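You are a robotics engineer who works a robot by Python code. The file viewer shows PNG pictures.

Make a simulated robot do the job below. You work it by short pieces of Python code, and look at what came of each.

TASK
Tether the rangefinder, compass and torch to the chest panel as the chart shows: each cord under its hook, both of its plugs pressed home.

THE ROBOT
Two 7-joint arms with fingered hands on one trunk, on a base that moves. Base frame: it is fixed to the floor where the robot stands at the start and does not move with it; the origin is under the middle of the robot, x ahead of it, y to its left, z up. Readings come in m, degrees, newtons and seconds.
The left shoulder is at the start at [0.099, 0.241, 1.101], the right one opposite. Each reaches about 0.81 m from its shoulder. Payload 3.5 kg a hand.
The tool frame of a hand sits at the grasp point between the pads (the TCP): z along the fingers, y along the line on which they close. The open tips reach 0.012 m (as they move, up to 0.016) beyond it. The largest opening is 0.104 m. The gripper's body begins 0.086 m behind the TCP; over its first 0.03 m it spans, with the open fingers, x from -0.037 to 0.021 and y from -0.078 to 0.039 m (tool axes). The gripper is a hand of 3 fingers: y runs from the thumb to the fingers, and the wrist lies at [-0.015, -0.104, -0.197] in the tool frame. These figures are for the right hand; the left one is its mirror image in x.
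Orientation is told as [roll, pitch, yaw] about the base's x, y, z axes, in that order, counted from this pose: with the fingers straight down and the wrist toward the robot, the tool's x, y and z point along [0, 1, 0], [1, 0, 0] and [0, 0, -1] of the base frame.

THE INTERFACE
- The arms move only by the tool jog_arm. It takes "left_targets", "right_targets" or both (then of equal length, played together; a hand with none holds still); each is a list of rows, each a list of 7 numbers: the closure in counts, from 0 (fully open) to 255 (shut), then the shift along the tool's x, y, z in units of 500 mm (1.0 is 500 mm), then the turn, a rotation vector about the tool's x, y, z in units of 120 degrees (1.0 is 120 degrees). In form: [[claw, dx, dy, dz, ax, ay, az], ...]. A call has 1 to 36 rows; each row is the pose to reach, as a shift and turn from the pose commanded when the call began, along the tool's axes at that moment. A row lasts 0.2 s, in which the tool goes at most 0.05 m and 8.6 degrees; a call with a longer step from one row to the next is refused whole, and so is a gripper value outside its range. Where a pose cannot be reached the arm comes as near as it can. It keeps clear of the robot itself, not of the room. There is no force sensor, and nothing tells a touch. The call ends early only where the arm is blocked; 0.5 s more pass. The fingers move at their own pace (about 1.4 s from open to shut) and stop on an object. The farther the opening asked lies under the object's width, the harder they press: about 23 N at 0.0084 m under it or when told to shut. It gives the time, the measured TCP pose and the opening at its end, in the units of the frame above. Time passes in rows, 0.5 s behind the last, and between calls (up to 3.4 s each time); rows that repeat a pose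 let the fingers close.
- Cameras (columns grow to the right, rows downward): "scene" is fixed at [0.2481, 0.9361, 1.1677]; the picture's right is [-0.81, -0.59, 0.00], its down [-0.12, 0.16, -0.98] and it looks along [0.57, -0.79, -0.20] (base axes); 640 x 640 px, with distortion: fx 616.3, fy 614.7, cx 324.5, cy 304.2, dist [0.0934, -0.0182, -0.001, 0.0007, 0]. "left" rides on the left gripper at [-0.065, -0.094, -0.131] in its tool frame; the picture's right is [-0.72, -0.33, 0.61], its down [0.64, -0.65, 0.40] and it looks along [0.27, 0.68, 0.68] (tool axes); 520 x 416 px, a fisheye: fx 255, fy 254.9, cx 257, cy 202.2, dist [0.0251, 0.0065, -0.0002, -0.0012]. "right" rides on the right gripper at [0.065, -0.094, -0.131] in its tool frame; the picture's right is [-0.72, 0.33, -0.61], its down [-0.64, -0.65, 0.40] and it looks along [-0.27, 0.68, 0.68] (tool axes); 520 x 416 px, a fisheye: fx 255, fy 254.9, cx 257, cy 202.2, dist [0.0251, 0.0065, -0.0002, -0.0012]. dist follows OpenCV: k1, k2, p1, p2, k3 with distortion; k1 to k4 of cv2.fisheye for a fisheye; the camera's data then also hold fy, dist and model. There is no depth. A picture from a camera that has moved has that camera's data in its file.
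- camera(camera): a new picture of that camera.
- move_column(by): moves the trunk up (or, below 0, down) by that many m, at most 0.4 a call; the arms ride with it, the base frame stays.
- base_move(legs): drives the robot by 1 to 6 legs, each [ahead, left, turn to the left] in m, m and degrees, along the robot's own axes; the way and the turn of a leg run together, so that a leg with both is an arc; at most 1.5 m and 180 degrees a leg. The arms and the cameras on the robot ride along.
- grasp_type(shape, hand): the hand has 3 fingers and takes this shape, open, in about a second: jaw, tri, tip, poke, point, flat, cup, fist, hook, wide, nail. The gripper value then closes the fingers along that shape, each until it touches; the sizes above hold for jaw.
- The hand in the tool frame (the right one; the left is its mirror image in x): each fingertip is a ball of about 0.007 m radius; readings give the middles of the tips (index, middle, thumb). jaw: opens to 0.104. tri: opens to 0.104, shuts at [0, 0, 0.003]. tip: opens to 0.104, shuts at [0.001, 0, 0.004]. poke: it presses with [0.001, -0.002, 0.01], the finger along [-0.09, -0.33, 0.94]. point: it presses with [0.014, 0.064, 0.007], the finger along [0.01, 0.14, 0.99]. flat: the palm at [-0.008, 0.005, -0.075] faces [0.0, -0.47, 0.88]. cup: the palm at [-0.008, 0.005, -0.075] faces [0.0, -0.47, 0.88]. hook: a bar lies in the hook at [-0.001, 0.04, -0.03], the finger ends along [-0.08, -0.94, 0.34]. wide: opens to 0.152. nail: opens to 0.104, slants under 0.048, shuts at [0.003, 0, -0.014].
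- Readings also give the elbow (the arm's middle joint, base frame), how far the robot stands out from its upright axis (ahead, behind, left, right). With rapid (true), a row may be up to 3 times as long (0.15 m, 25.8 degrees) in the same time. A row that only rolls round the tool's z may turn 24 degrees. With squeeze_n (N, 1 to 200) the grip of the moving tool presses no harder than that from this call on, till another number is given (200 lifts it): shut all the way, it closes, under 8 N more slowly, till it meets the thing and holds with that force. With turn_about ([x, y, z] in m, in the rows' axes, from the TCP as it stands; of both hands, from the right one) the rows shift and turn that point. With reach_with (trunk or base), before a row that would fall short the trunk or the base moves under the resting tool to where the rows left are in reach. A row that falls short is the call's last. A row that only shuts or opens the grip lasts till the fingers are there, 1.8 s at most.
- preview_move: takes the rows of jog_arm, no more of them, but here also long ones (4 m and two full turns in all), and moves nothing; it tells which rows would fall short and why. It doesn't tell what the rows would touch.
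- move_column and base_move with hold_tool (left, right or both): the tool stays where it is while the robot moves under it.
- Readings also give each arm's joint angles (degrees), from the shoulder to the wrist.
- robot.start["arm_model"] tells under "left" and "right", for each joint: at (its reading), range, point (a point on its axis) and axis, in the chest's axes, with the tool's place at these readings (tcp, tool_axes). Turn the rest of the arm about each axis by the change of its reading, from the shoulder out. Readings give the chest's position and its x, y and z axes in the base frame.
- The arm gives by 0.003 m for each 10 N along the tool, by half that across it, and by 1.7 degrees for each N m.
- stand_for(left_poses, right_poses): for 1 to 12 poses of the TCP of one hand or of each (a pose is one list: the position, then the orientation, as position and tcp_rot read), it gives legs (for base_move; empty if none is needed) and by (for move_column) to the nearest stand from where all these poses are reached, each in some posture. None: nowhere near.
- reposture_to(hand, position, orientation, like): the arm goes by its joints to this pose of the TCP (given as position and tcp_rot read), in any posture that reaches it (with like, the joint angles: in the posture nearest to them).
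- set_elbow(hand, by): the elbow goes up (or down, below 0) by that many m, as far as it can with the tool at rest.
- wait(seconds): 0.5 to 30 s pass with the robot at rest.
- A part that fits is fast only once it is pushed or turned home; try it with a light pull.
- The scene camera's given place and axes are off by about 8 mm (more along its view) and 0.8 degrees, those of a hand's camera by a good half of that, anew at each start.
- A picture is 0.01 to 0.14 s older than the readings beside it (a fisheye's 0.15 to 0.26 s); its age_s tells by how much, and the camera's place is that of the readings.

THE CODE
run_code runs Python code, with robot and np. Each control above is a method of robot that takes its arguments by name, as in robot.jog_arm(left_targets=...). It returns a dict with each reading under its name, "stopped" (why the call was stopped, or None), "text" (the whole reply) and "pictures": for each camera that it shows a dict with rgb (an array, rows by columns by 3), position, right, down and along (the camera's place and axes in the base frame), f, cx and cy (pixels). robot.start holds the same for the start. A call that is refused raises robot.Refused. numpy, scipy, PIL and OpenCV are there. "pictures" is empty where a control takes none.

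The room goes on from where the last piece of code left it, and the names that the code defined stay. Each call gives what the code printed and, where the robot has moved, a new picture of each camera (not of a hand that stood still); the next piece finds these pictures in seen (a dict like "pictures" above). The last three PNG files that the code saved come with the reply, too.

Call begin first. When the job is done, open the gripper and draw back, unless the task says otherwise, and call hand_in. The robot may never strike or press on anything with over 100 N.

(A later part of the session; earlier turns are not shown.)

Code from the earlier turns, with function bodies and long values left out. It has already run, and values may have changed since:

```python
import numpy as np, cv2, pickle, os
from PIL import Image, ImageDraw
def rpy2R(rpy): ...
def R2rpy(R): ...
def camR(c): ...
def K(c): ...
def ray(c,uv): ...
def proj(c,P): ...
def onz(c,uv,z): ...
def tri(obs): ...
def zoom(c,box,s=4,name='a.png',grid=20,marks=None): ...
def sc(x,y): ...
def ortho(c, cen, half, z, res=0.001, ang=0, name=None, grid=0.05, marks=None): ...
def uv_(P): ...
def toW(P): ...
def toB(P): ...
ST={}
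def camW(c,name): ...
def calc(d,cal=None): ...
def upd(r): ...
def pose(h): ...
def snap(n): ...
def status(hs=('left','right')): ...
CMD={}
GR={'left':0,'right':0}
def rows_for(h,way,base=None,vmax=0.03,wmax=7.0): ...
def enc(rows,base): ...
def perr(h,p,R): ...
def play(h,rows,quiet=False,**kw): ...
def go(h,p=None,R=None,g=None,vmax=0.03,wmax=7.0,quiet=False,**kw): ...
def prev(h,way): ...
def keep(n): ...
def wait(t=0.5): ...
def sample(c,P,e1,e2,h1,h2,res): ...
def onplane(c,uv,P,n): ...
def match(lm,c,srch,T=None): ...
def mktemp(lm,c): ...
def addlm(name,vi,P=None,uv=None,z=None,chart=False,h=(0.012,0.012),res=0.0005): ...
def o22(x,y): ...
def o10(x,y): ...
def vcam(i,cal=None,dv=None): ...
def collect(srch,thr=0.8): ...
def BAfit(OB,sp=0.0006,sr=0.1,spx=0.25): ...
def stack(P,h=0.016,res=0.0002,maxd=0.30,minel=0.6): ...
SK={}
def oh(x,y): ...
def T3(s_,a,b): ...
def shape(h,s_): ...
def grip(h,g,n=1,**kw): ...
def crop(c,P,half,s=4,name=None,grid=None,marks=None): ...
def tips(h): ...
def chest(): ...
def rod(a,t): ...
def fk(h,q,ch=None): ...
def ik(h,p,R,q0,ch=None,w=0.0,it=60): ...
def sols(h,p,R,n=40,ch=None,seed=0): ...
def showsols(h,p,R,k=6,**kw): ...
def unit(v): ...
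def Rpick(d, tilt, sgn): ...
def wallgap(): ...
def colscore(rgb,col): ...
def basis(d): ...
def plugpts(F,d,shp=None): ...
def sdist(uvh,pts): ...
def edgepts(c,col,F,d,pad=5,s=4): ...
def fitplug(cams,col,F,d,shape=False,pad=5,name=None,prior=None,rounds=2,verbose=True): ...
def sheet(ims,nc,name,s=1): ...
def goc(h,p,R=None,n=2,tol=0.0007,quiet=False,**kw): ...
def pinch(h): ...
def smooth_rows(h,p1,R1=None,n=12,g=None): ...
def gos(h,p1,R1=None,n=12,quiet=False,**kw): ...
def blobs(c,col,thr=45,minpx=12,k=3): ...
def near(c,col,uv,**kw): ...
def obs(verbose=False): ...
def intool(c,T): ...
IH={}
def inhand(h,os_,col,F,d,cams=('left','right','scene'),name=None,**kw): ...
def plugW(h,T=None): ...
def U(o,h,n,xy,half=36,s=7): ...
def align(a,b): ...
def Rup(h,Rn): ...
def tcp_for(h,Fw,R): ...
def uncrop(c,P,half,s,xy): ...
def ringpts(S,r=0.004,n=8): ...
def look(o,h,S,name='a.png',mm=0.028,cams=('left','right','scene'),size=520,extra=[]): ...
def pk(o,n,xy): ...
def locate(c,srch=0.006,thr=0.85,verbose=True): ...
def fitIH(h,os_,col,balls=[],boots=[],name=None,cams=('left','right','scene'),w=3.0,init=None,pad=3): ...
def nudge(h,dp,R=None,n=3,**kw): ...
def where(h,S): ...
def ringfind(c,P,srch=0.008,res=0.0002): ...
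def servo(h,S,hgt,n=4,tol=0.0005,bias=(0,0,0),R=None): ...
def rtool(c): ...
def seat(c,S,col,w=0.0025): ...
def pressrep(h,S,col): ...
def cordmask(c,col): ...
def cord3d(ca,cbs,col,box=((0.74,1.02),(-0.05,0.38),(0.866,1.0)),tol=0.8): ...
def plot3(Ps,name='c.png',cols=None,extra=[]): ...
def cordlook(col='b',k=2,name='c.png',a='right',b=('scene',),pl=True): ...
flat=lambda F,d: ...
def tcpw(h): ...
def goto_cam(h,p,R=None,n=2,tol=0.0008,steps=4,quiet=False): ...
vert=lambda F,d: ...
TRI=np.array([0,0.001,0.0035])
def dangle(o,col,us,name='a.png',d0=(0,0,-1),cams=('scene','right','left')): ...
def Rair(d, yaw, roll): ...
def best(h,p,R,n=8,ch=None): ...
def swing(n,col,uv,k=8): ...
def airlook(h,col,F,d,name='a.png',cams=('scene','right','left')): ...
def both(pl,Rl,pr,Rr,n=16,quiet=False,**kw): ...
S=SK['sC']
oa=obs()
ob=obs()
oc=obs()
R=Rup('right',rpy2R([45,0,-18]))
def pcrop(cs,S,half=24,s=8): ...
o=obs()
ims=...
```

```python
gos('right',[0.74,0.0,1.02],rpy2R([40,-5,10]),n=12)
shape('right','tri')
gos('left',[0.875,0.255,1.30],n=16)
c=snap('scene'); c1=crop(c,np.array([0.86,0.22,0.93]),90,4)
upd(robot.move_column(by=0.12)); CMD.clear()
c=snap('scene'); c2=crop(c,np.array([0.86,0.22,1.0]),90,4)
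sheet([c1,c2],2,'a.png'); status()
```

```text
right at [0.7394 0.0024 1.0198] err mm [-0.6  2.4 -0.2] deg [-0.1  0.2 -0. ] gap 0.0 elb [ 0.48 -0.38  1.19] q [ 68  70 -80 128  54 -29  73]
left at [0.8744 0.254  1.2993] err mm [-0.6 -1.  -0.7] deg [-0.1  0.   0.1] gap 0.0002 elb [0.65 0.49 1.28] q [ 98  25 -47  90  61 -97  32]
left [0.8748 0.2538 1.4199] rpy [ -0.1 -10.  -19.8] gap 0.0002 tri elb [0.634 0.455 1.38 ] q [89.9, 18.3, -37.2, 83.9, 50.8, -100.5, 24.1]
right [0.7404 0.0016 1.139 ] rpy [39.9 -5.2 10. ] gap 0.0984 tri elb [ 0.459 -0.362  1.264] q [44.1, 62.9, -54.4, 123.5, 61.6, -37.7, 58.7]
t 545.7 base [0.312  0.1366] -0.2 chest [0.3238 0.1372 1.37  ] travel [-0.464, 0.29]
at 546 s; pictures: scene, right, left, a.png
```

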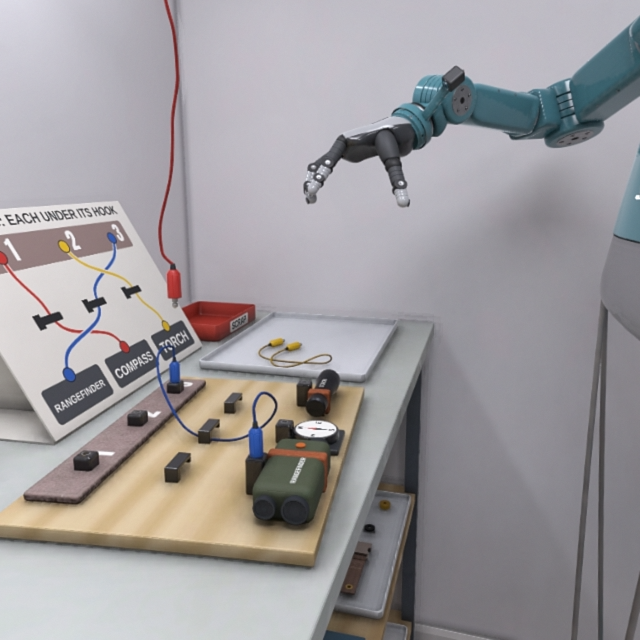

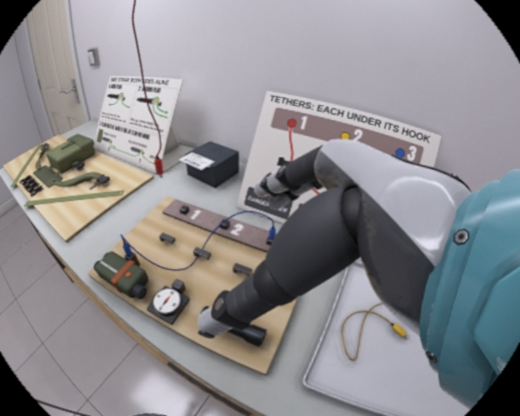

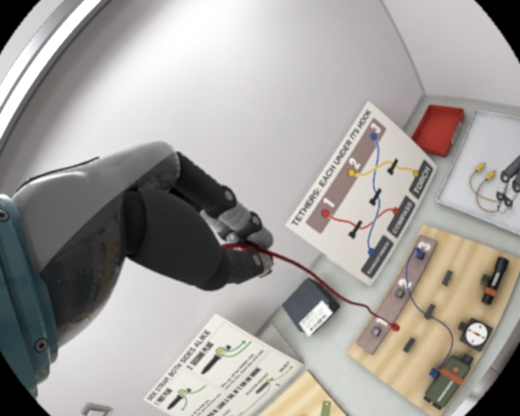

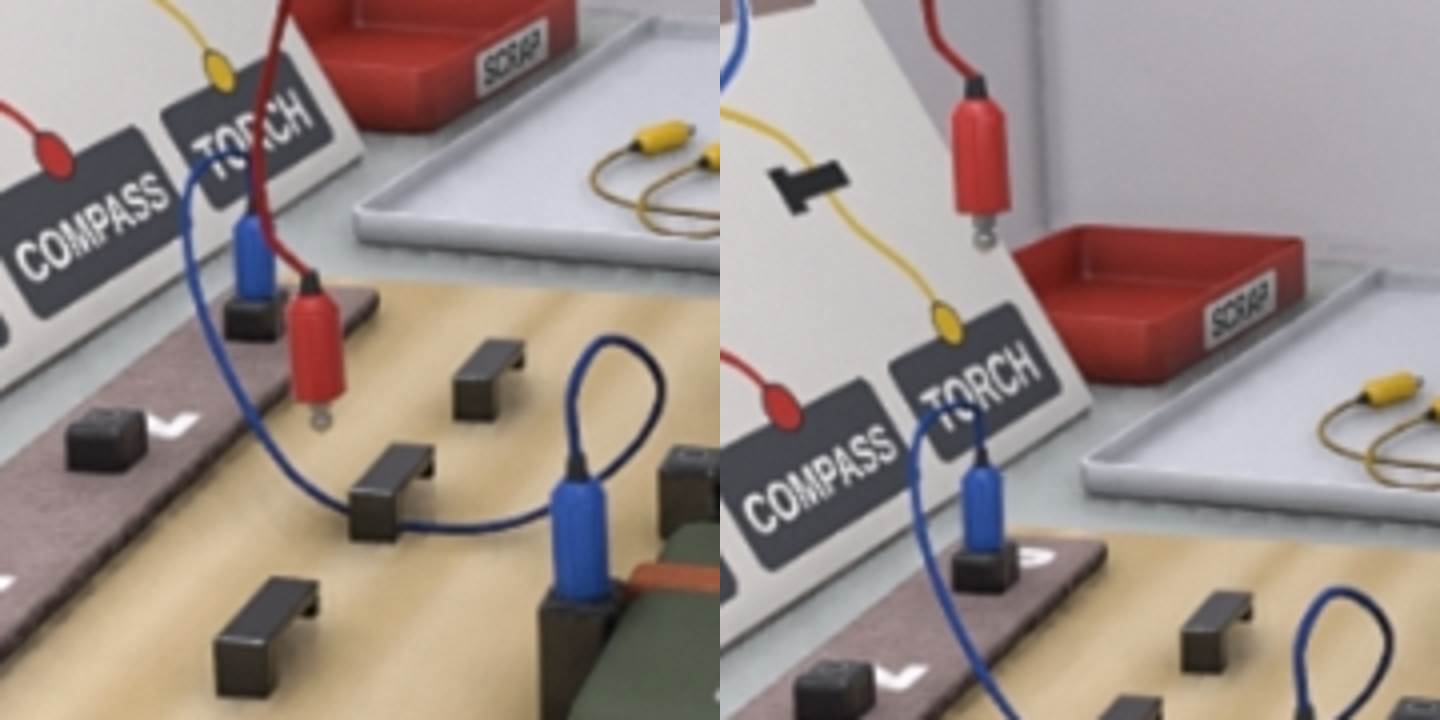

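```python
gos('right',[0.72,-0.07,1.02],rpy2R([35,0,20]),n=10)
upd(robot.move_column(by=0.10)); CMD.clear()
gos('left',[0.76,0.12,1.49],rpy2R([0,-20,-100]),n=30)
wait(15); o=obs(); print(o['tipsleft']*1000)
M0=np.array([0.75,0.115,1.12]); us=[proj(o[n],M0) for n in('scene','right','left')]; print(us)
F,d=dangle(o,'r',us)
def cordz(o,col,F,dz=0.16,a='scene',b=('right','left'),step=0.008):
    Pc=cord3d(o[a],[o[j] for j in b],col,box=((F[0]-0.06,F[0]+0.06),(F[1]-0.06,F[1]+0.06),(F[2]+0.025,F[2]+dz)),tol=1.2)
    for z in np.arange(F[2]+0.03,F[2]+dz,step):
        m=abs(Pc[:,2]-z)<step/2
        if m.any(): print(np.round((np.median(Pc[m],0)-F)*1000),m.sum(),end=' | ')
    print(); return Pc
Pc=cordz(o,'r',F); status()
```

```text
right at [ 0.7177 -0.0694  1.0217] err mm [-2.3  0.6  1.7] deg [0.4 0.1 0.3] gap 0.0984 elb [ 0.44 -0.37  1.26] q [ 37  66 -60 106  94 -31  10]
left at [0.7583 0.1201 1.4914] err mm [-1.7  0.1  1.4] deg [0.1 0.4 0.2] gap 0.0002 elb [0.64 0.41 1.46] q [ 84  10 -38  71 104 -91 -36]
[[ -9.1   4.1   6.1]
 [  8.3  10.4   5. ]
 [  0.8 -10.1   3.7]]
[array([326.2191, 216.9698]), array([142.8351, 134.5179]), array([411.6667, 353.9194])]
mid [0.7538 0.12   1.1313] [-0.3  0.4 -0.5 -0.2 -0.5 -0.4]
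plug r F [0.7537 0.1208 1.1186] d [-0.014  0.172 -0.985] mid [0.7539 0.1186 1.1309] n 3 med [0.16 0.46 0.44] 
[ 1. -6. 34.] 1 | [ 2. -8. 38.] 7 | [  4. -12.  46.] 8 | [  4. -12.  54.] 8 | [  4. -13.  62.] 8 | [  3. -14.  70.] 8 | [  3. -12.  78.] 7 | [ 2. -9. 86.] 8 | [ 1. -7. 94.] 8 | [ -0.  -5. 102.] 9 | [ -1.  -2. 109.] 9 | [ -2.  -1. 118.] 9 | [ -2.   1. 127.] 9 | [ -2.   2. 134.] 8 | [ -3.   2. 142.] 9 | [ -3.   2. 148.] 5 | 
left [0.7577 0.1197 1.4915] rpy [ -0.3 -20.  -99.7] gap 0.0002 tri elb [0.639 0.414 1.461] q [84.2, 10.4, -38.3, 70.8, 103.7, -91.2, -35.8]
right [ 0.7185 -0.0698  1.1208] rpy [35.4  0.  20.4] gap 0.0984 tri elb [ 0.422 -0.351  1.322] q [22.8, 58.5, -40.8, 103.5, 88.0, -41.4, 9.1]
t 571.4 base [0.3119 0.1365] -0.2 chest [0.3146 0.1368 1.4706] travel [-0.564, 0.19]
at 571 s; pictures: scene, right, left, a.png
```

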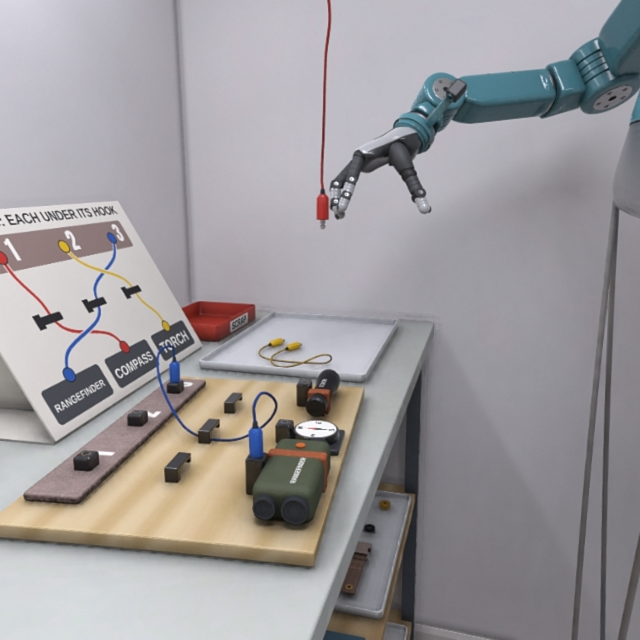

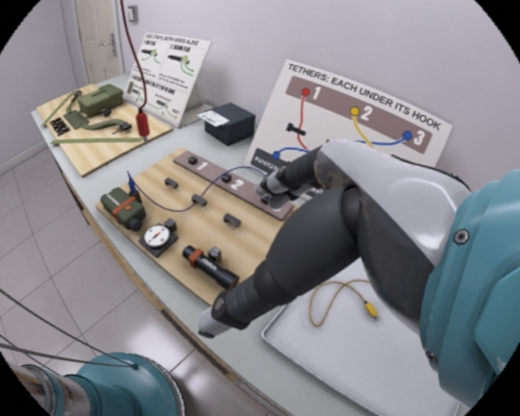

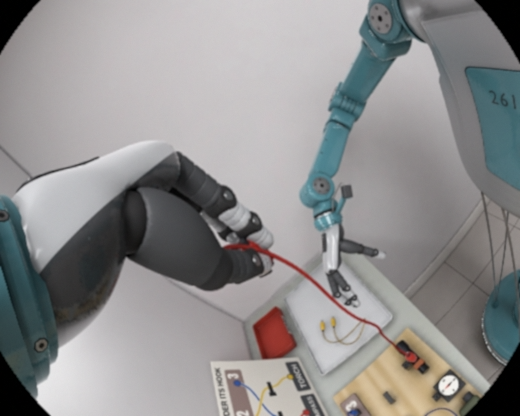

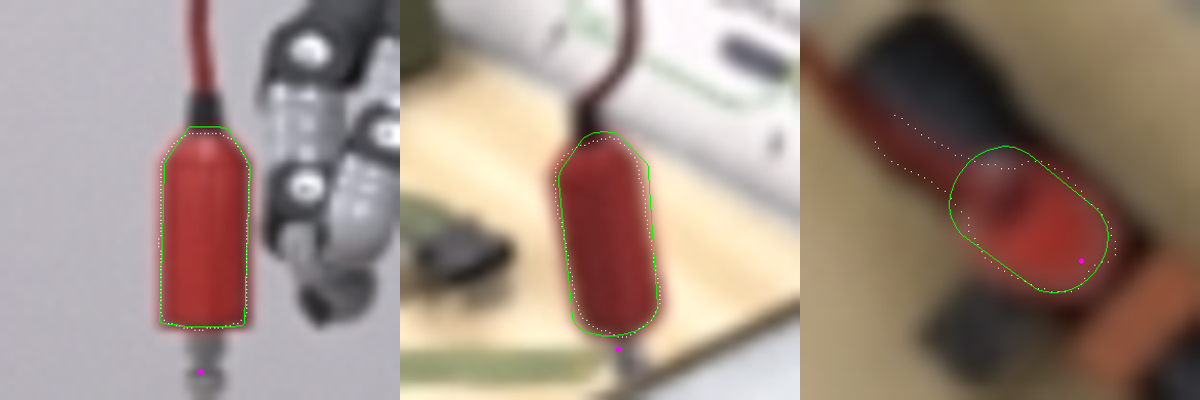

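```python
d=unit([-0.02,0.13,-0.99])
Rg=Rair(d,42,23); pg=F-0.0145*d-Rg@TRI; print(R2rpy(Rg),pg)
side=unit([-np.sin(np.radians(42)),np.cos(np.radians(42)),0])
prev('right',[(pg-0.06*side,Rg),(pg,Rg)])
GR['right']=140
gos('right',pg-0.06*side,Rg,n=14)
o=obs(); F,d=fitplug([o[n] for n in('scene','right','left')],'r',F,d,name='a.png')
print(np.round(o['tipsright']*1000,1).tolist())
```

```text
[29.3397 -4.1414 41.7705] [0.7542 0.1168 1.136 ]
4 every row is in reach
right fingertips at the last pose, as now bent (base frame): [[0.678, 0.44, 1.14], [0.693, 0.435, 1.131], [0.632, 0.333, 1.129]]
right at [0.7988 0.0731 1.1335] err mm [ 4.4  0.9 -2.5] deg [-0.5 -0.1 -0.5] gap 0.0463 elb [ 0.54 -0.23  1.29] q [ 46  29 -50  79  83 -57  -6]
plug r F [0.7541 0.1197 1.1186] d [ 0.007  0.077 -0.997] mid [0.754  0.1187 1.1311] n 3 med [0.26 0.21 0.62] 
[[7.6, 30.2, 4.0], [-9.9, 31.3, 4.3], [0.0, -31.0, 3.8]]
at 575 s; pictures: scene, right, a.png
```

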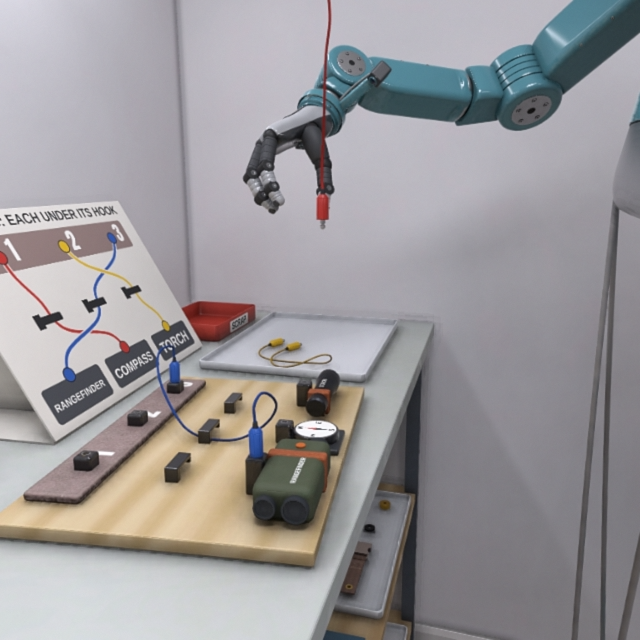

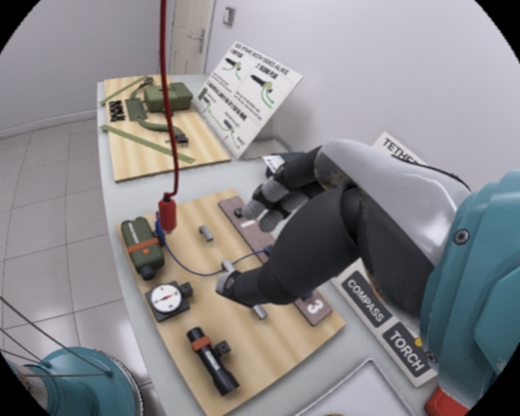

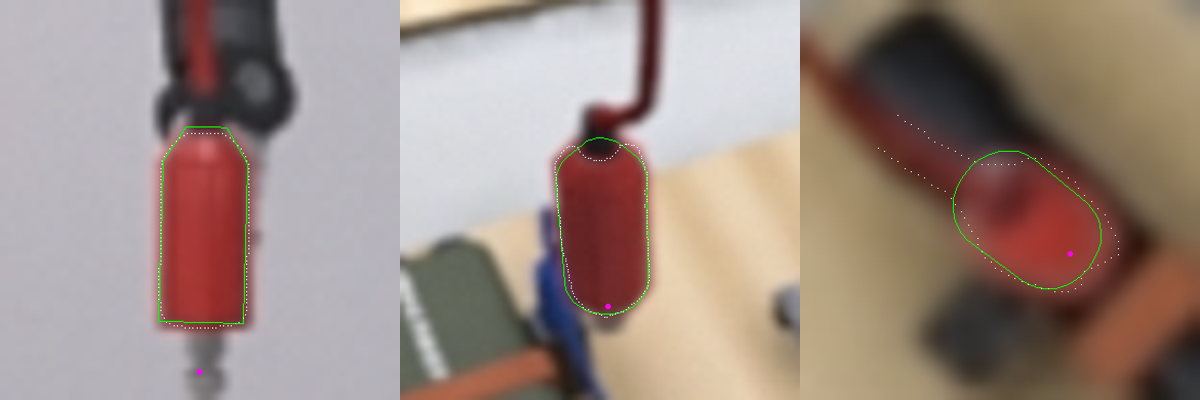

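```python
d=unit([-0.02,0.04,-1]); Rg=Rair(d,42,25); pg=F-0.0145*d-Rg@TRI
gos('right',pg-0.015*side,Rg,n=8); gos('right',pg,n=5); wait(1)
o,F,d=airlook('right','r',F,d)
```

```text
right at [0.7666 0.1049 1.135 ] err mm [ 1.8 -1.1 -1.2] deg [-0.  -0.1 -0.4] gap 0.0463 elb [ 0.54 -0.22  1.29] q [ 46  28 -54  88  74 -58   7]
right at [0.755  0.1162 1.134 ] err mm [ 0.3 -1.  -2.2] deg [-0.   0.1 -0.5] gap 0.0463 elb [ 0.54 -0.22  1.28] q [ 45  27 -55  90  72 -57  10]
plug r F [0.7537 0.12   1.1185] d [ 0.007  0.013 -1.   ] mid [0.7536 0.1199 1.131 ] n 3 med [0.18 0.24 0.77] 
tool F [-3.5  1.2 16.4] d [-0.458  0.004  0.889] grasp pt [3.2 1.1 3.5] tips [[7.6, 30.2, 4.0], [-9.9, 31.3, 4.3], [0.0, -31.0, 3.8]]
at 579 s; pictures: scene, right, b.png, a.png
```

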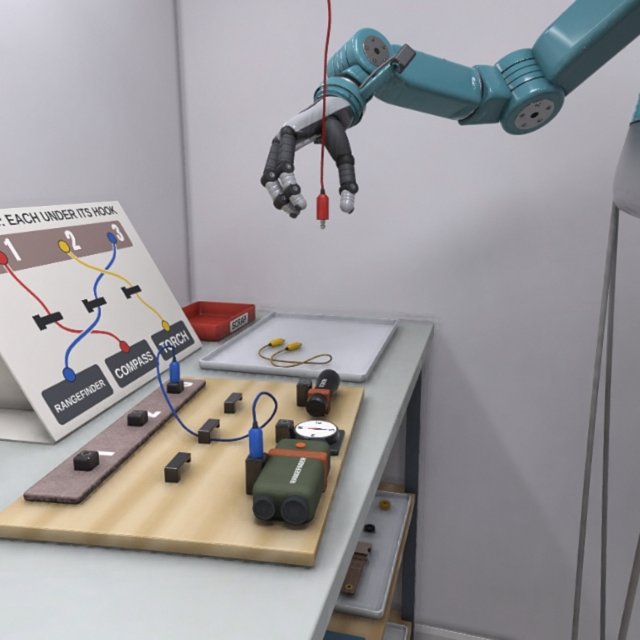

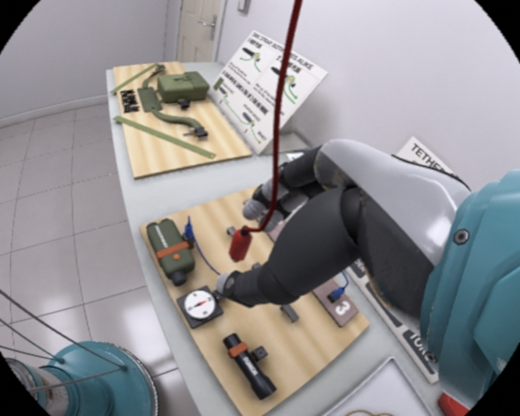

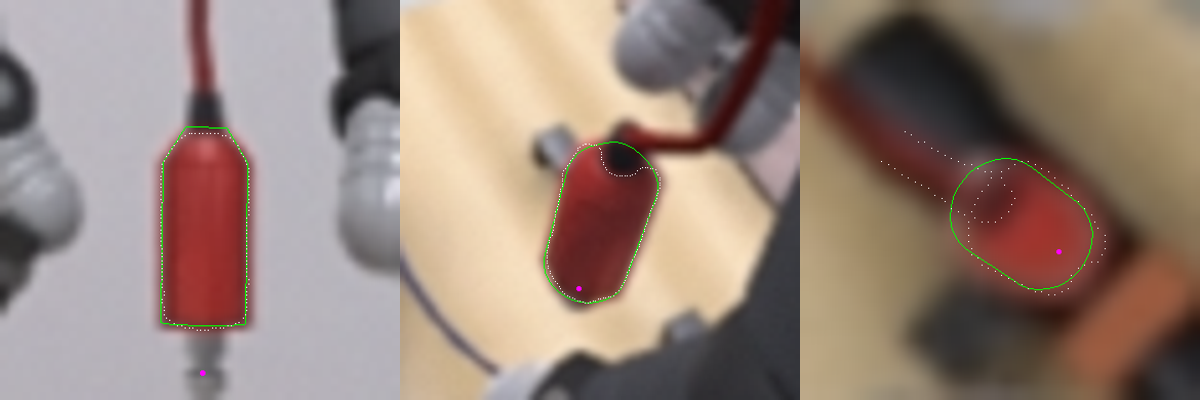

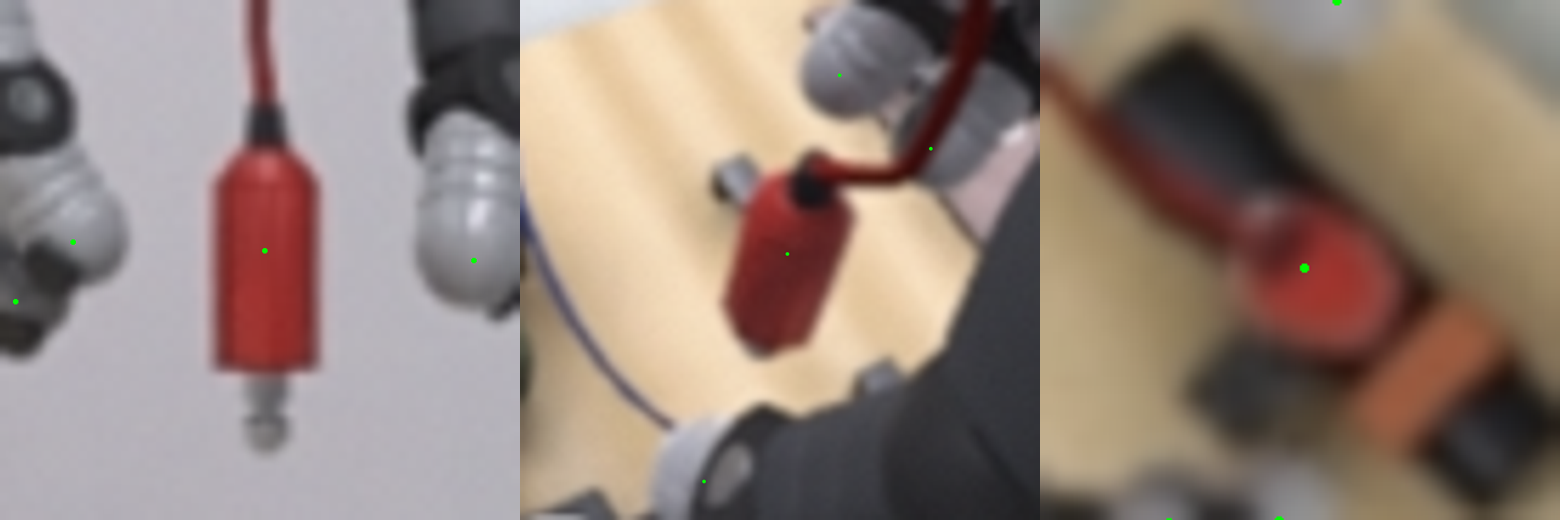

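```python
p0,R0_=CMD['right']; Rn=Rair(unit([-0.02,0.04,-1]),42,20)
gos('right',p0+R0_@np.array([0.0035,0.0,0.0]),Rn,n=5); grip('right',190,n=3); wait(1)
o,F,d=airlook('right','r',F,d)
```

```text
right at [0.7544 0.1185 1.1355] err mm [ 1.8 -1.1 -2.3] deg [-0.1  0.2 -0.4] gap 0.0463 elb [ 0.54 -0.22  1.29] q [ 46  27 -57  94  65 -58  14]
right g 190 gap 0.0255 tips [[7.8, 20.1, 4.7], [-8.9, 19.2, 4.3], [0.2, -20.8, 3.4]]
plug r F [0.7537 0.1199 1.1184] d [ 0.012  0.02  -1.   ] mid [0.7535 0.1197 1.1309] n 3 med [0.11 0.47 0.48] 
tool F [-4.9  0.8 16.3] d [-0.377  0.013  0.926] grasp pt [0.5 0.6 2.9] tips [[7.8, 20.1, 4.7], [-8.9, 19.2, 4.3], [0.2, -20.8, 3.4]]
at 582 s; pictures: scene, right, b.png, a.png
```

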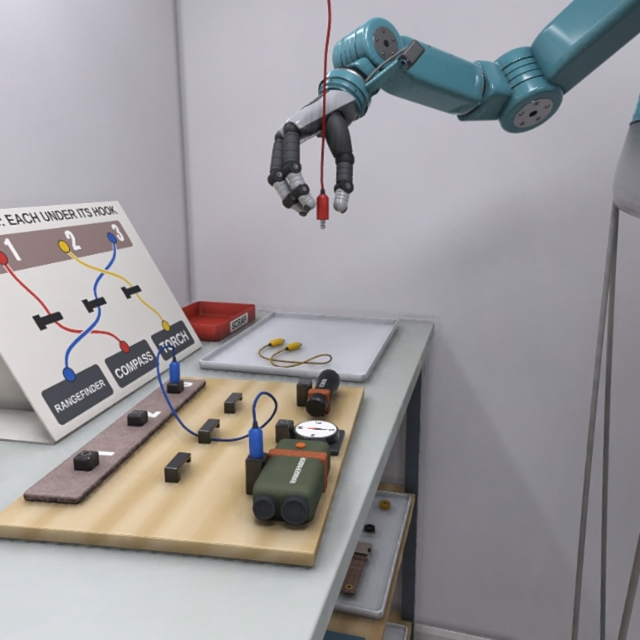

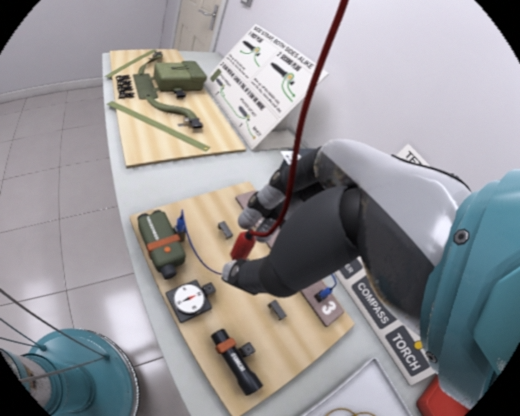

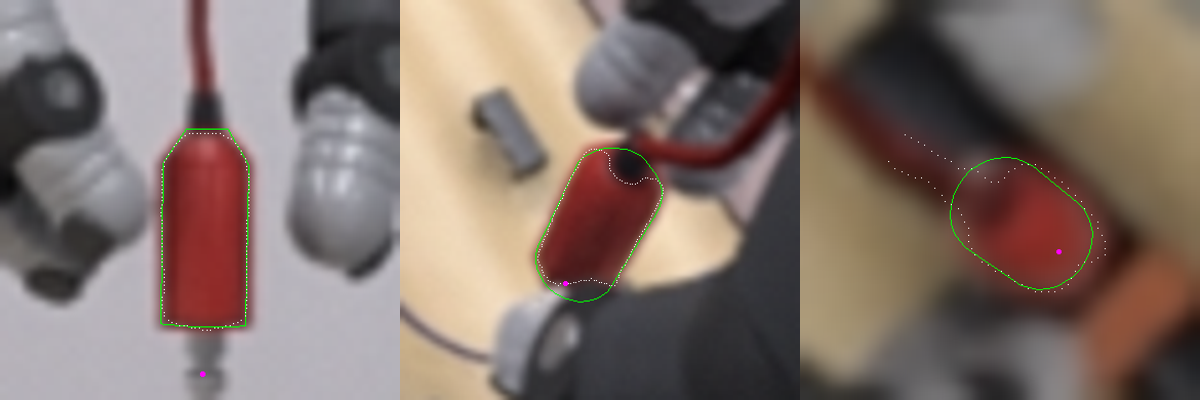

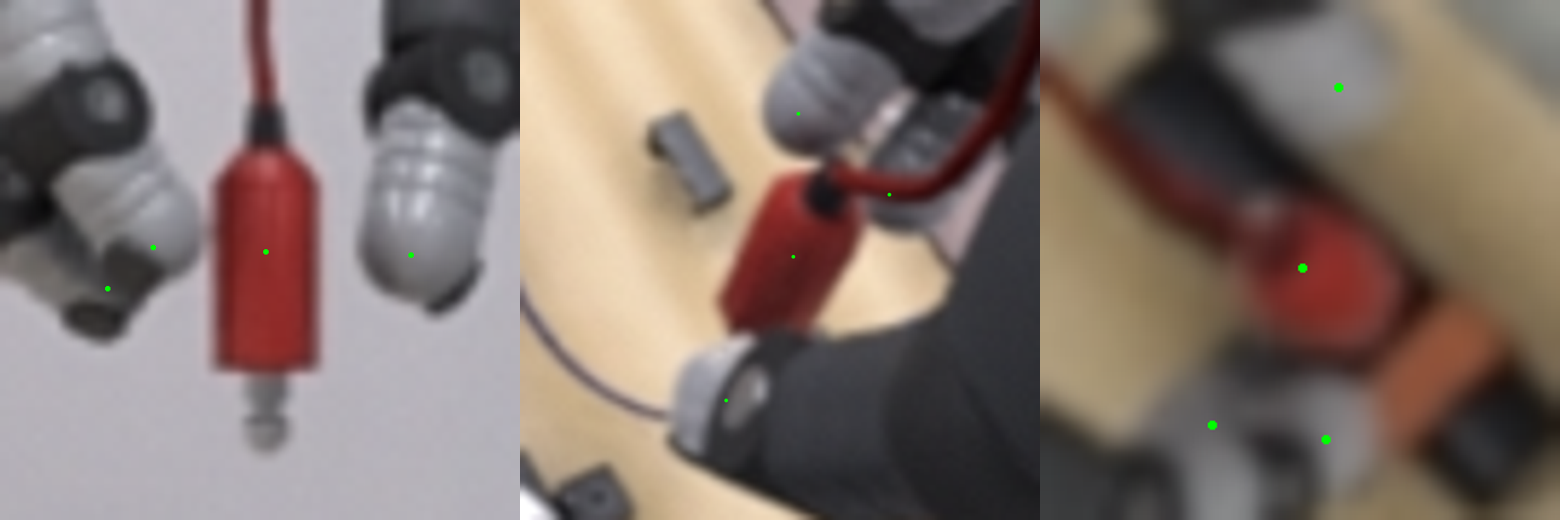

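```python
grip('right',255,n=6,squeeze_n=6); grip('right',255,n=3,squeeze_n=9)
gos('left',[0.755,0.14,1.46],n=6); wait(2)
o,F,d=airlook('right','r',F,unit(d+0.6*(pose('right')[1][:,2]-d)))
```

```text
right g 255 gap 0.0038 tips [[8.4, 9.4, 5.5], [-9.2, 8.6, 2.8], [-0.5, -10.6, 2.9]]
right g 255 gap 0.0034 tips [[8.4, 9.4, 5.5], [-9.3, 8.1, 4.4], [-0.5, -10.6, 2.9]]
left at [0.7548 0.1398 1.4614] err mm [-0.2 -0.2  1.4] deg [0.  0.3 0.2] gap 0.0002 elb [0.63 0.44 1.43] q [ 79  14 -38  77 104 -91 -36]
plug r F [0.7515 0.1228 1.1189] d [-0.183  0.122 -0.976] mid [0.7537 0.1213 1.131 ] n 3 med [0.28 2.42 0.67] 
tool F [-1.4  1.  17.3] d [-0.177 -0.064  0.982] grasp pt [1.2 1.9 3. ] tips [[8.9, 9.6, 4.1], [-9.0, 7.8, 2.2], [0.4, -8.6, 2.9]]
at 589 s; pictures: scene, right, left, b.png, a.png
```

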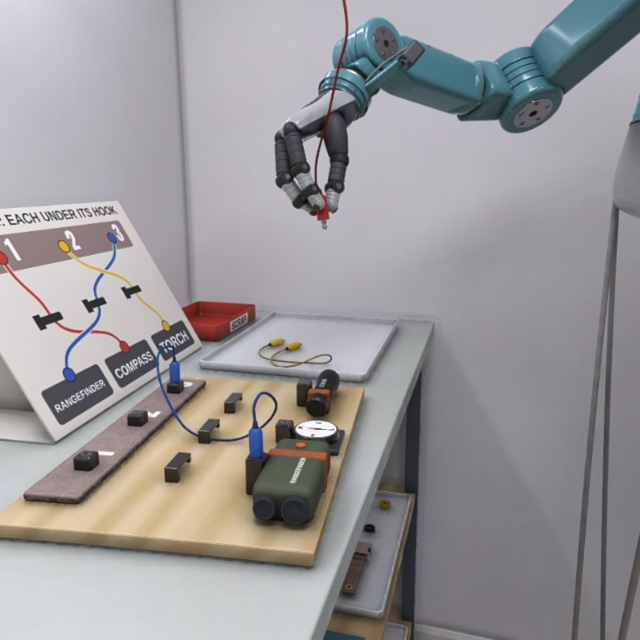

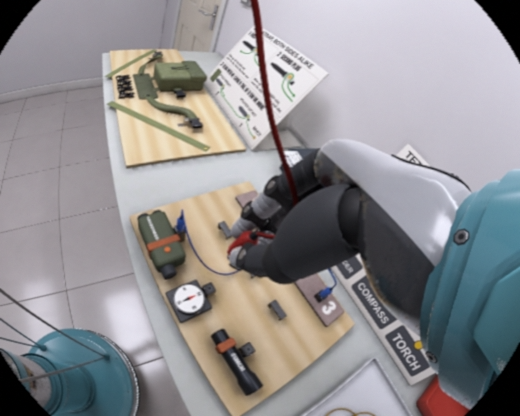

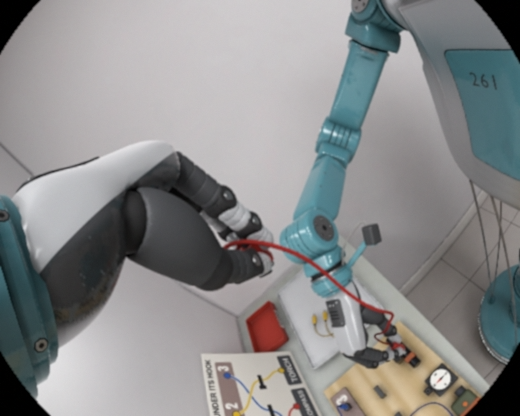

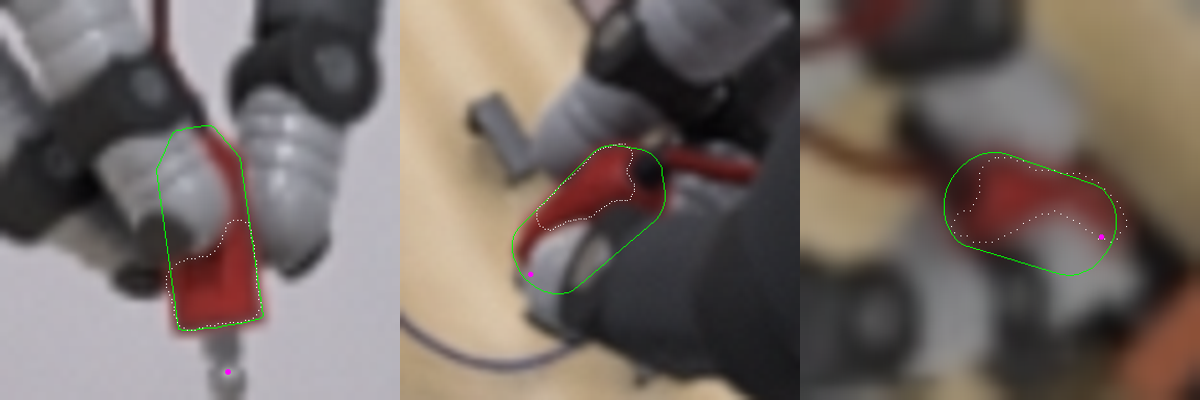

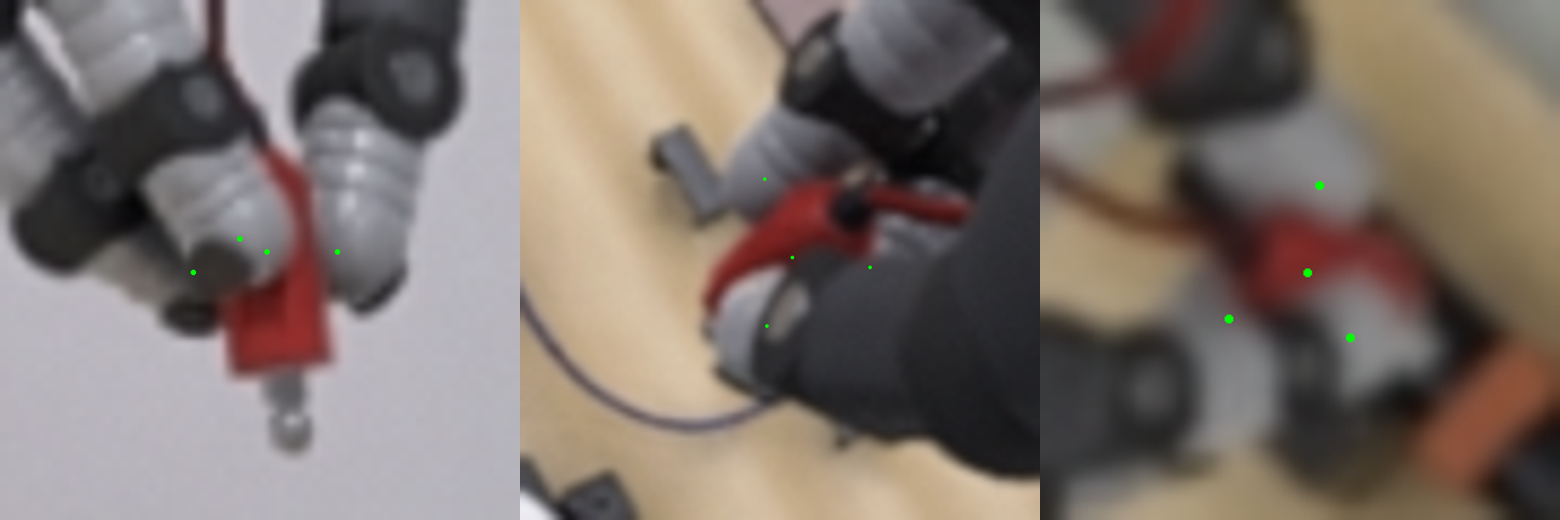

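```python
IH['right']=(np.array([-0.0014,0.001,0.0173]),unit([-0.177,-0.064,0.982]))
ok=both([0.79,0.20,1.42],rpy2R([0,-20,-70]),[0.755,0.118,1.136],rpy2R([22,-2,25]),n=14)
R=Rup('right',rpy2R([10,0,-8])); print(R2rpy(R))
ok=ok and both([0.87,0.27,1.35],rpy2R([0,-15,-25]),[0.775,0.14,1.14],R,n=20)
if ok:
    upd(robot.move_column(by=-0.10)); CMD.clear()
    upd(robot.move_column(by=-0.11,hold_tool='both')); CMD.clear(); status()
print(np.round(np.array(ST['left_fingertips'])*1000,1).tolist(),np.round(np.array(ST['right_fingertips'])*1000,1).tolist())
```

```text
left at [0.7901 0.2007 1.422 ] err [0.1 0.7 2. ] elb [0.6  0.51 1.39] q [ 69  30 -36  98  87 -77 -13] tips [[-9.1, 4.1, 6.1], [8.3, 10.4, 5.0], [0.8, -10.1, 3.7]]
right at [0.7573 0.1166 1.1337] err [ 2.3 -1.4 -2.3] elb [ 0.52 -0.23  1.27] q [ 40  28 -55 103  44 -59  39] tips [[9.0, 9.0, 3.8], [-9.0, 7.8, 2.2], [-0.4, -9.6, 3.4]]
[10.2175 -3.6699 -8.007 ]
left at [0.8681 0.2718 1.3525] err [-1.9  1.8  2.5] elb [0.58 0.53 1.38] q [ 64  34 -45 104  48 -76  26] tips [[-9.1, 4.1, 6.1], [8.3, 10.4, 5.0], [0.8, -10.1, 3.7]]
right at [0.7764 0.1401 1.1373] err [ 1.4  0.1 -2.7] elb [ 0.54 -0.13  1.25] q [ 40  10 -60 102   5 -90  73] tips [[10.2, 9.6, 3.8], [-8.9, 6.7, 1.4], [1.2, -9.1, 3.3]]
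left [0.8687 0.2703 1.2529] rpy [  0.1 -15.1 -24.8] gap 0.0002 tri elb [0.637 0.499 1.202] q [78.5, 26.6, -32.7, 103.0, 51.6, -95.6, 24.1]
right [0.7763 0.1391 1.0392] rpy [ 9.9 -3.8 -8.1] gap 0.0025 tri elb [ 0.534 -0.034  1.02 ] q [36.0, -9.6, -37.5, 114.7, -12.8, -109.8, 43.5]
t 600.8 base [0.312  0.1366] -0.2 chest [0.3436 0.1364 1.2597] travel [-0.354, 0.4]
[[-9.1, 4.1, 6.1], [8.3, 10.4, 5.0], [0.8, -10.1, 3.7]] [[10.2, 9.6, 3.8], [-9.1, 6.5, 3.4], [1.2, -9.1, 3.3]]
at 601 s; pictures: scene, right, left
```

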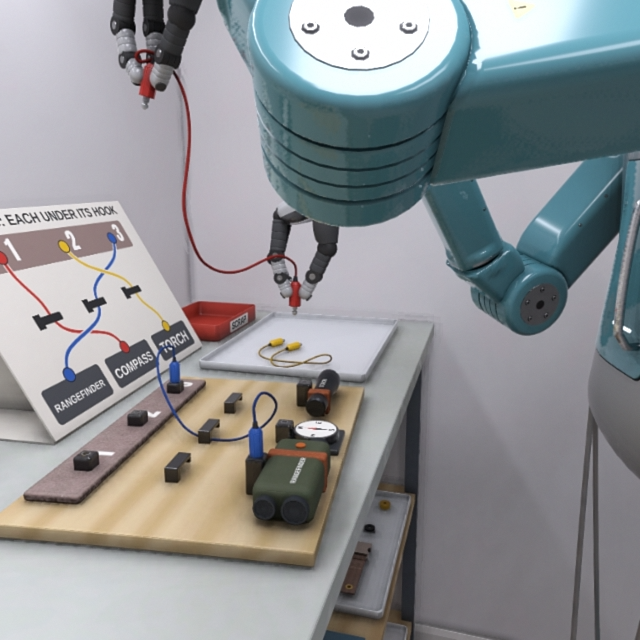

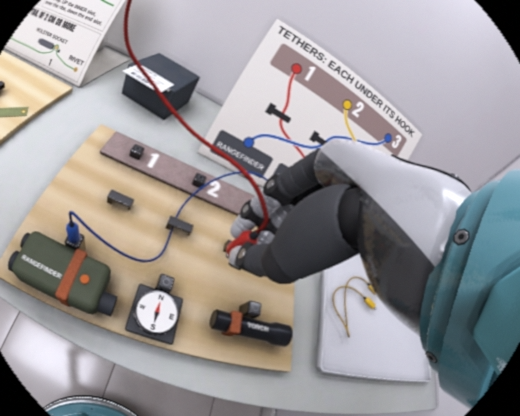

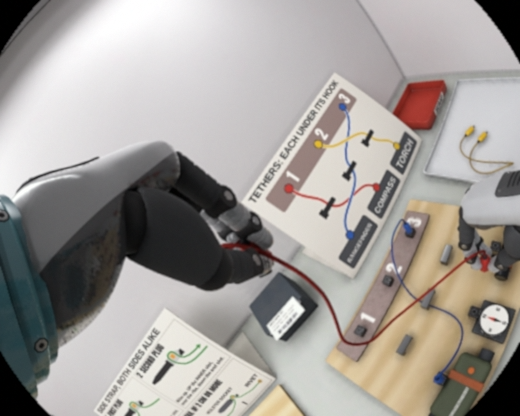

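```python
upd(robot.set_elbow(hand='right',by=0.12)); upd(robot.set_elbow(hand='left',by=0.08)); CMD.clear()
Ra=Rup('right',rpy2R([10,0,-8])); Rb=Rup('right',rpy2R([10,0,35]))
ok=both([0.89,0.29,1.20],rpy2R([0,-15,-20]),tcp_for('right',S+[0,0,0.06],Rb),Rb,n=16)
wait(1); ob=obs(); ib=look(ob,'right',S+[0,0,0.04],None)
gos('right',tcp_for('right',S+[0,0,0.06],Ra),Ra,n=14); wait(1); oc=obs(); ic=look(oc,'right',S+[0,0,0.04],None)
sheet(ib+ic,3,'a.png')
for o in(ob,oc): print(np.round(o['tipsright']*1000,1).tolist())
```

```text
left at [0.8891 0.2896 1.1999] err [-0.9 -0.4 -0.1] elb [0.6  0.56 1.25] q [ 89  43 -62 104  59 -72  38] tips [[-9.2, 3.4, 4.3], [8.8, 9.3, 4.2], [0.8, -10.1, 3.7]]
right at [0.7839 0.1656 0.9683] err [ 0.   0.2 -0.1] elb [ 0.62 -0.2   1.13] q [ 66  24 -76 103  44 -60  47] tips [[9.6, 11.4, 4.5], [-9.1, 6.5, 3.4], [-0.6, -8.3, 3.2]]
right at [0.7829 0.1662 0.9693] err mm [ 0.6 -0.4  0.9] deg [ 0.3  0.1 -0.2] gap 0.0023 elb [ 0.61 -0.13  1.1 ] q [ 60  11 -74 106  16 -95  89]
[[9.6, 11.4, 4.5], [-9.1, 6.5, 3.4], [-0.6, -8.3, 3.2]]
[[9.6, 11.4, 4.5], [-9.1, 6.5, 3.4], [-0.6, -8.3, 3.2]]
at 612 s; pictures: scene, right, left, a.png
```

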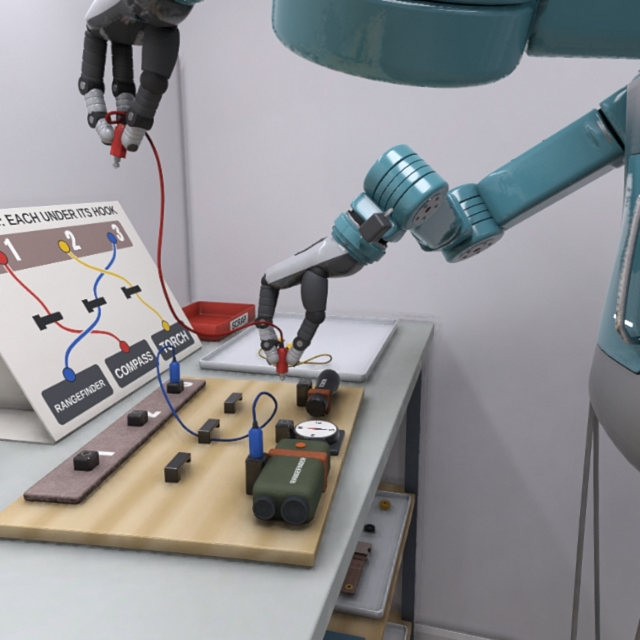

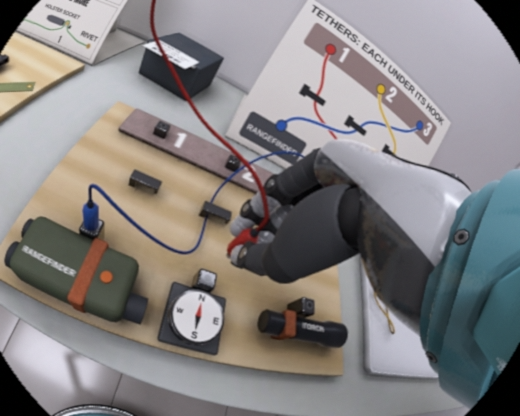

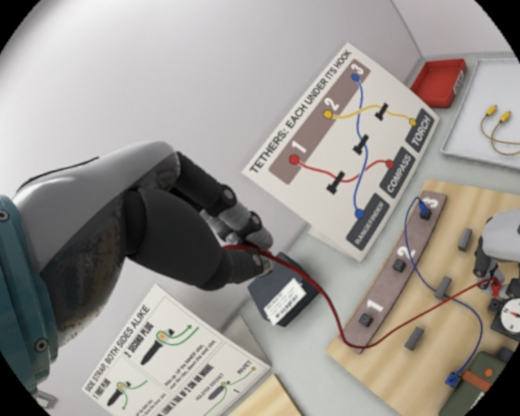

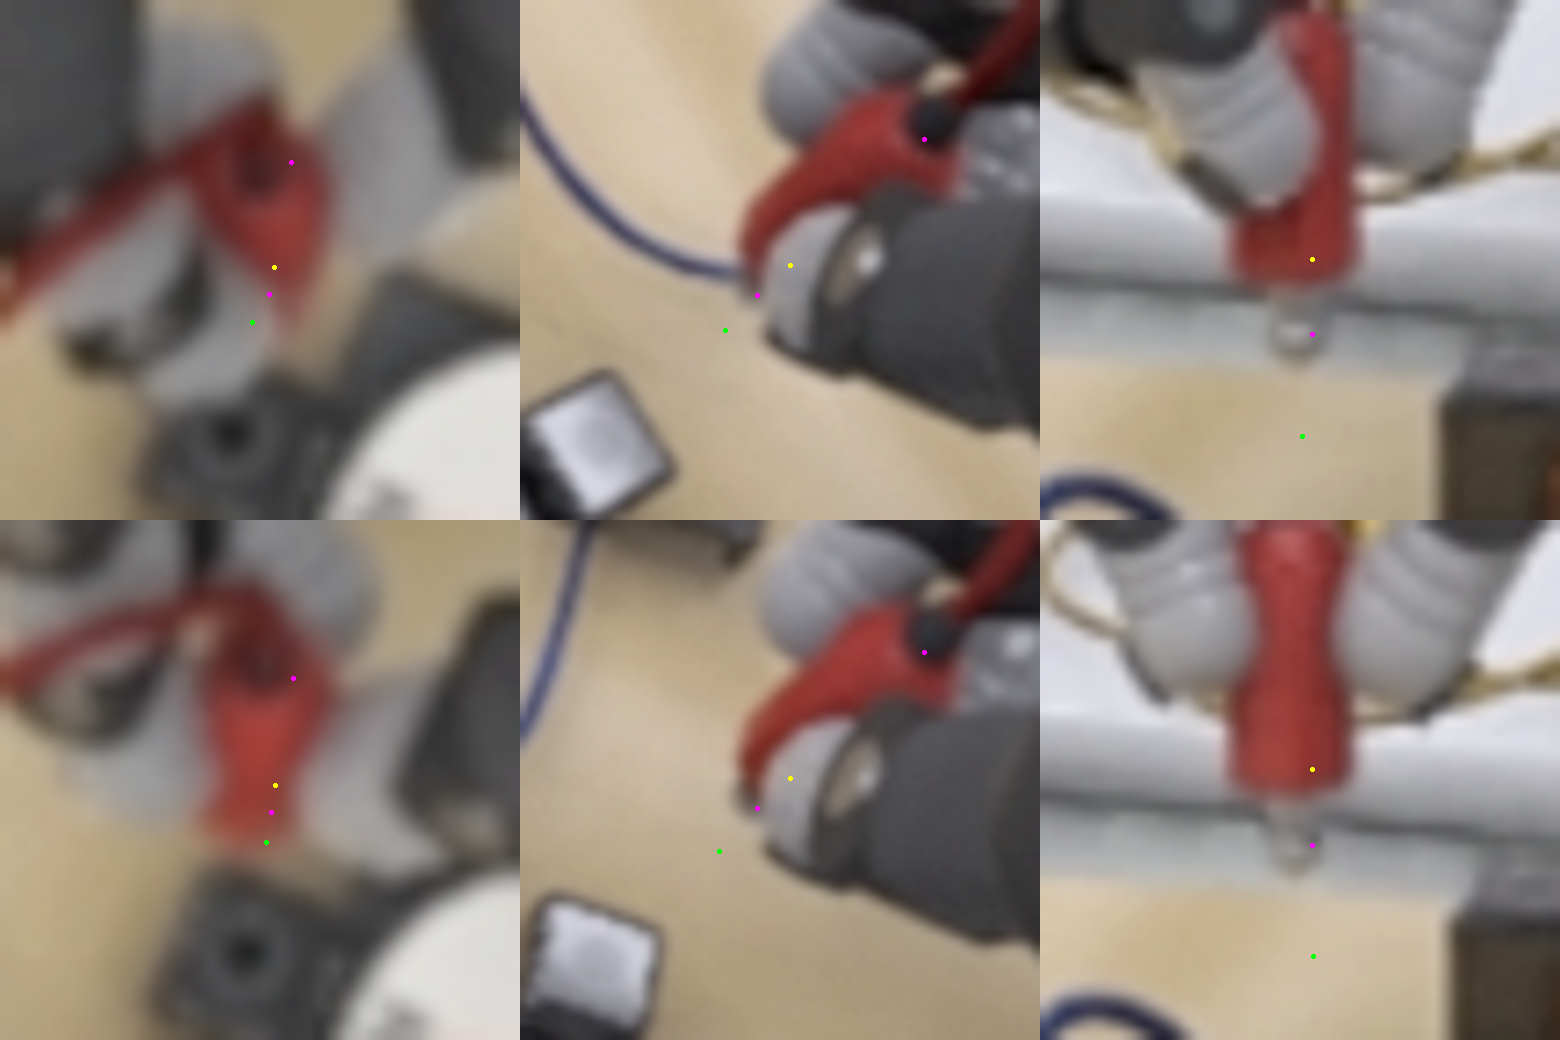

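```python
fitIH('right',[ob,oc],'r',balls=[(ob,pk(ob,'scene',(1297,333))),(oc,pk(oc,'scene',(1294,847)))],
      boots=[(ob,pk(ob,'right',(931,120))),(oc,pk(oc,'right',(930,636))),(ob,pk(ob,'left',(258,175))),(oc,pk(oc,'left',(258,668)))],name='b.png')
R=Rup('right',rpy2R([10,0,-8])); print(R2rpy(R))
gos('right',tcp_for('right',S+[0,0,0.024],R),R,n=8)
servo('right',S,0.005)
o=obs(); look(o,'right',S); print(o['tipsright']*1000)
```

```text
plug r F [-0.001   0.0032  0.0177] d [-0.16  -0.094  0.983] mid [0.001  0.0044 0.0054] n 6 med [1.06 0.63 0.55 1.19 1.16 0.71] 
pick res [-0.1  0.6 -0.1 -0.1  0.3 -0.3  0.4 -0.5 -0.1 -0.3  0.3 -0.4  0. ]
[ 9.2362 -5.3893 -7.9641]
right at [0.7807 0.1678 0.9328] err mm [1.1 1.  0.4] deg [ 0.1  0.1 -0.1] gap 0.0023 elb [ 0.6  -0.14  1.09] q [ 57  11 -79 103  12 -91  91]
ball-S mm [ 0.2  1.4 15.3] F-S [ 0.2  1.4 23.5] d [ 0.004  0.002 -1.   ] lm 14 read [ 1.1  1.  24.4] gap 0.0023
ball-S mm [-1.  -0.2  6.3] F-S [-1.1 -0.2 14.5] d [ 0.002  0.004 -1.   ] lm 14 read [-1.6 -0.2 13.7] gap 0.0023
ball-S mm [0.  0.  4.3] F-S [ 0.  -0.  12.5] d [ 0.001  0.004 -1.   ] lm 13 read [ 1.1 -0.4 13.1] gap 0.0023
[[ 9.6 11.4  4.5]
 [-9.1  6.5  3.4]
 [-0.6 -8.3  3.2]]
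at 616 s; pictures: scene, right, b.png, a.png
```

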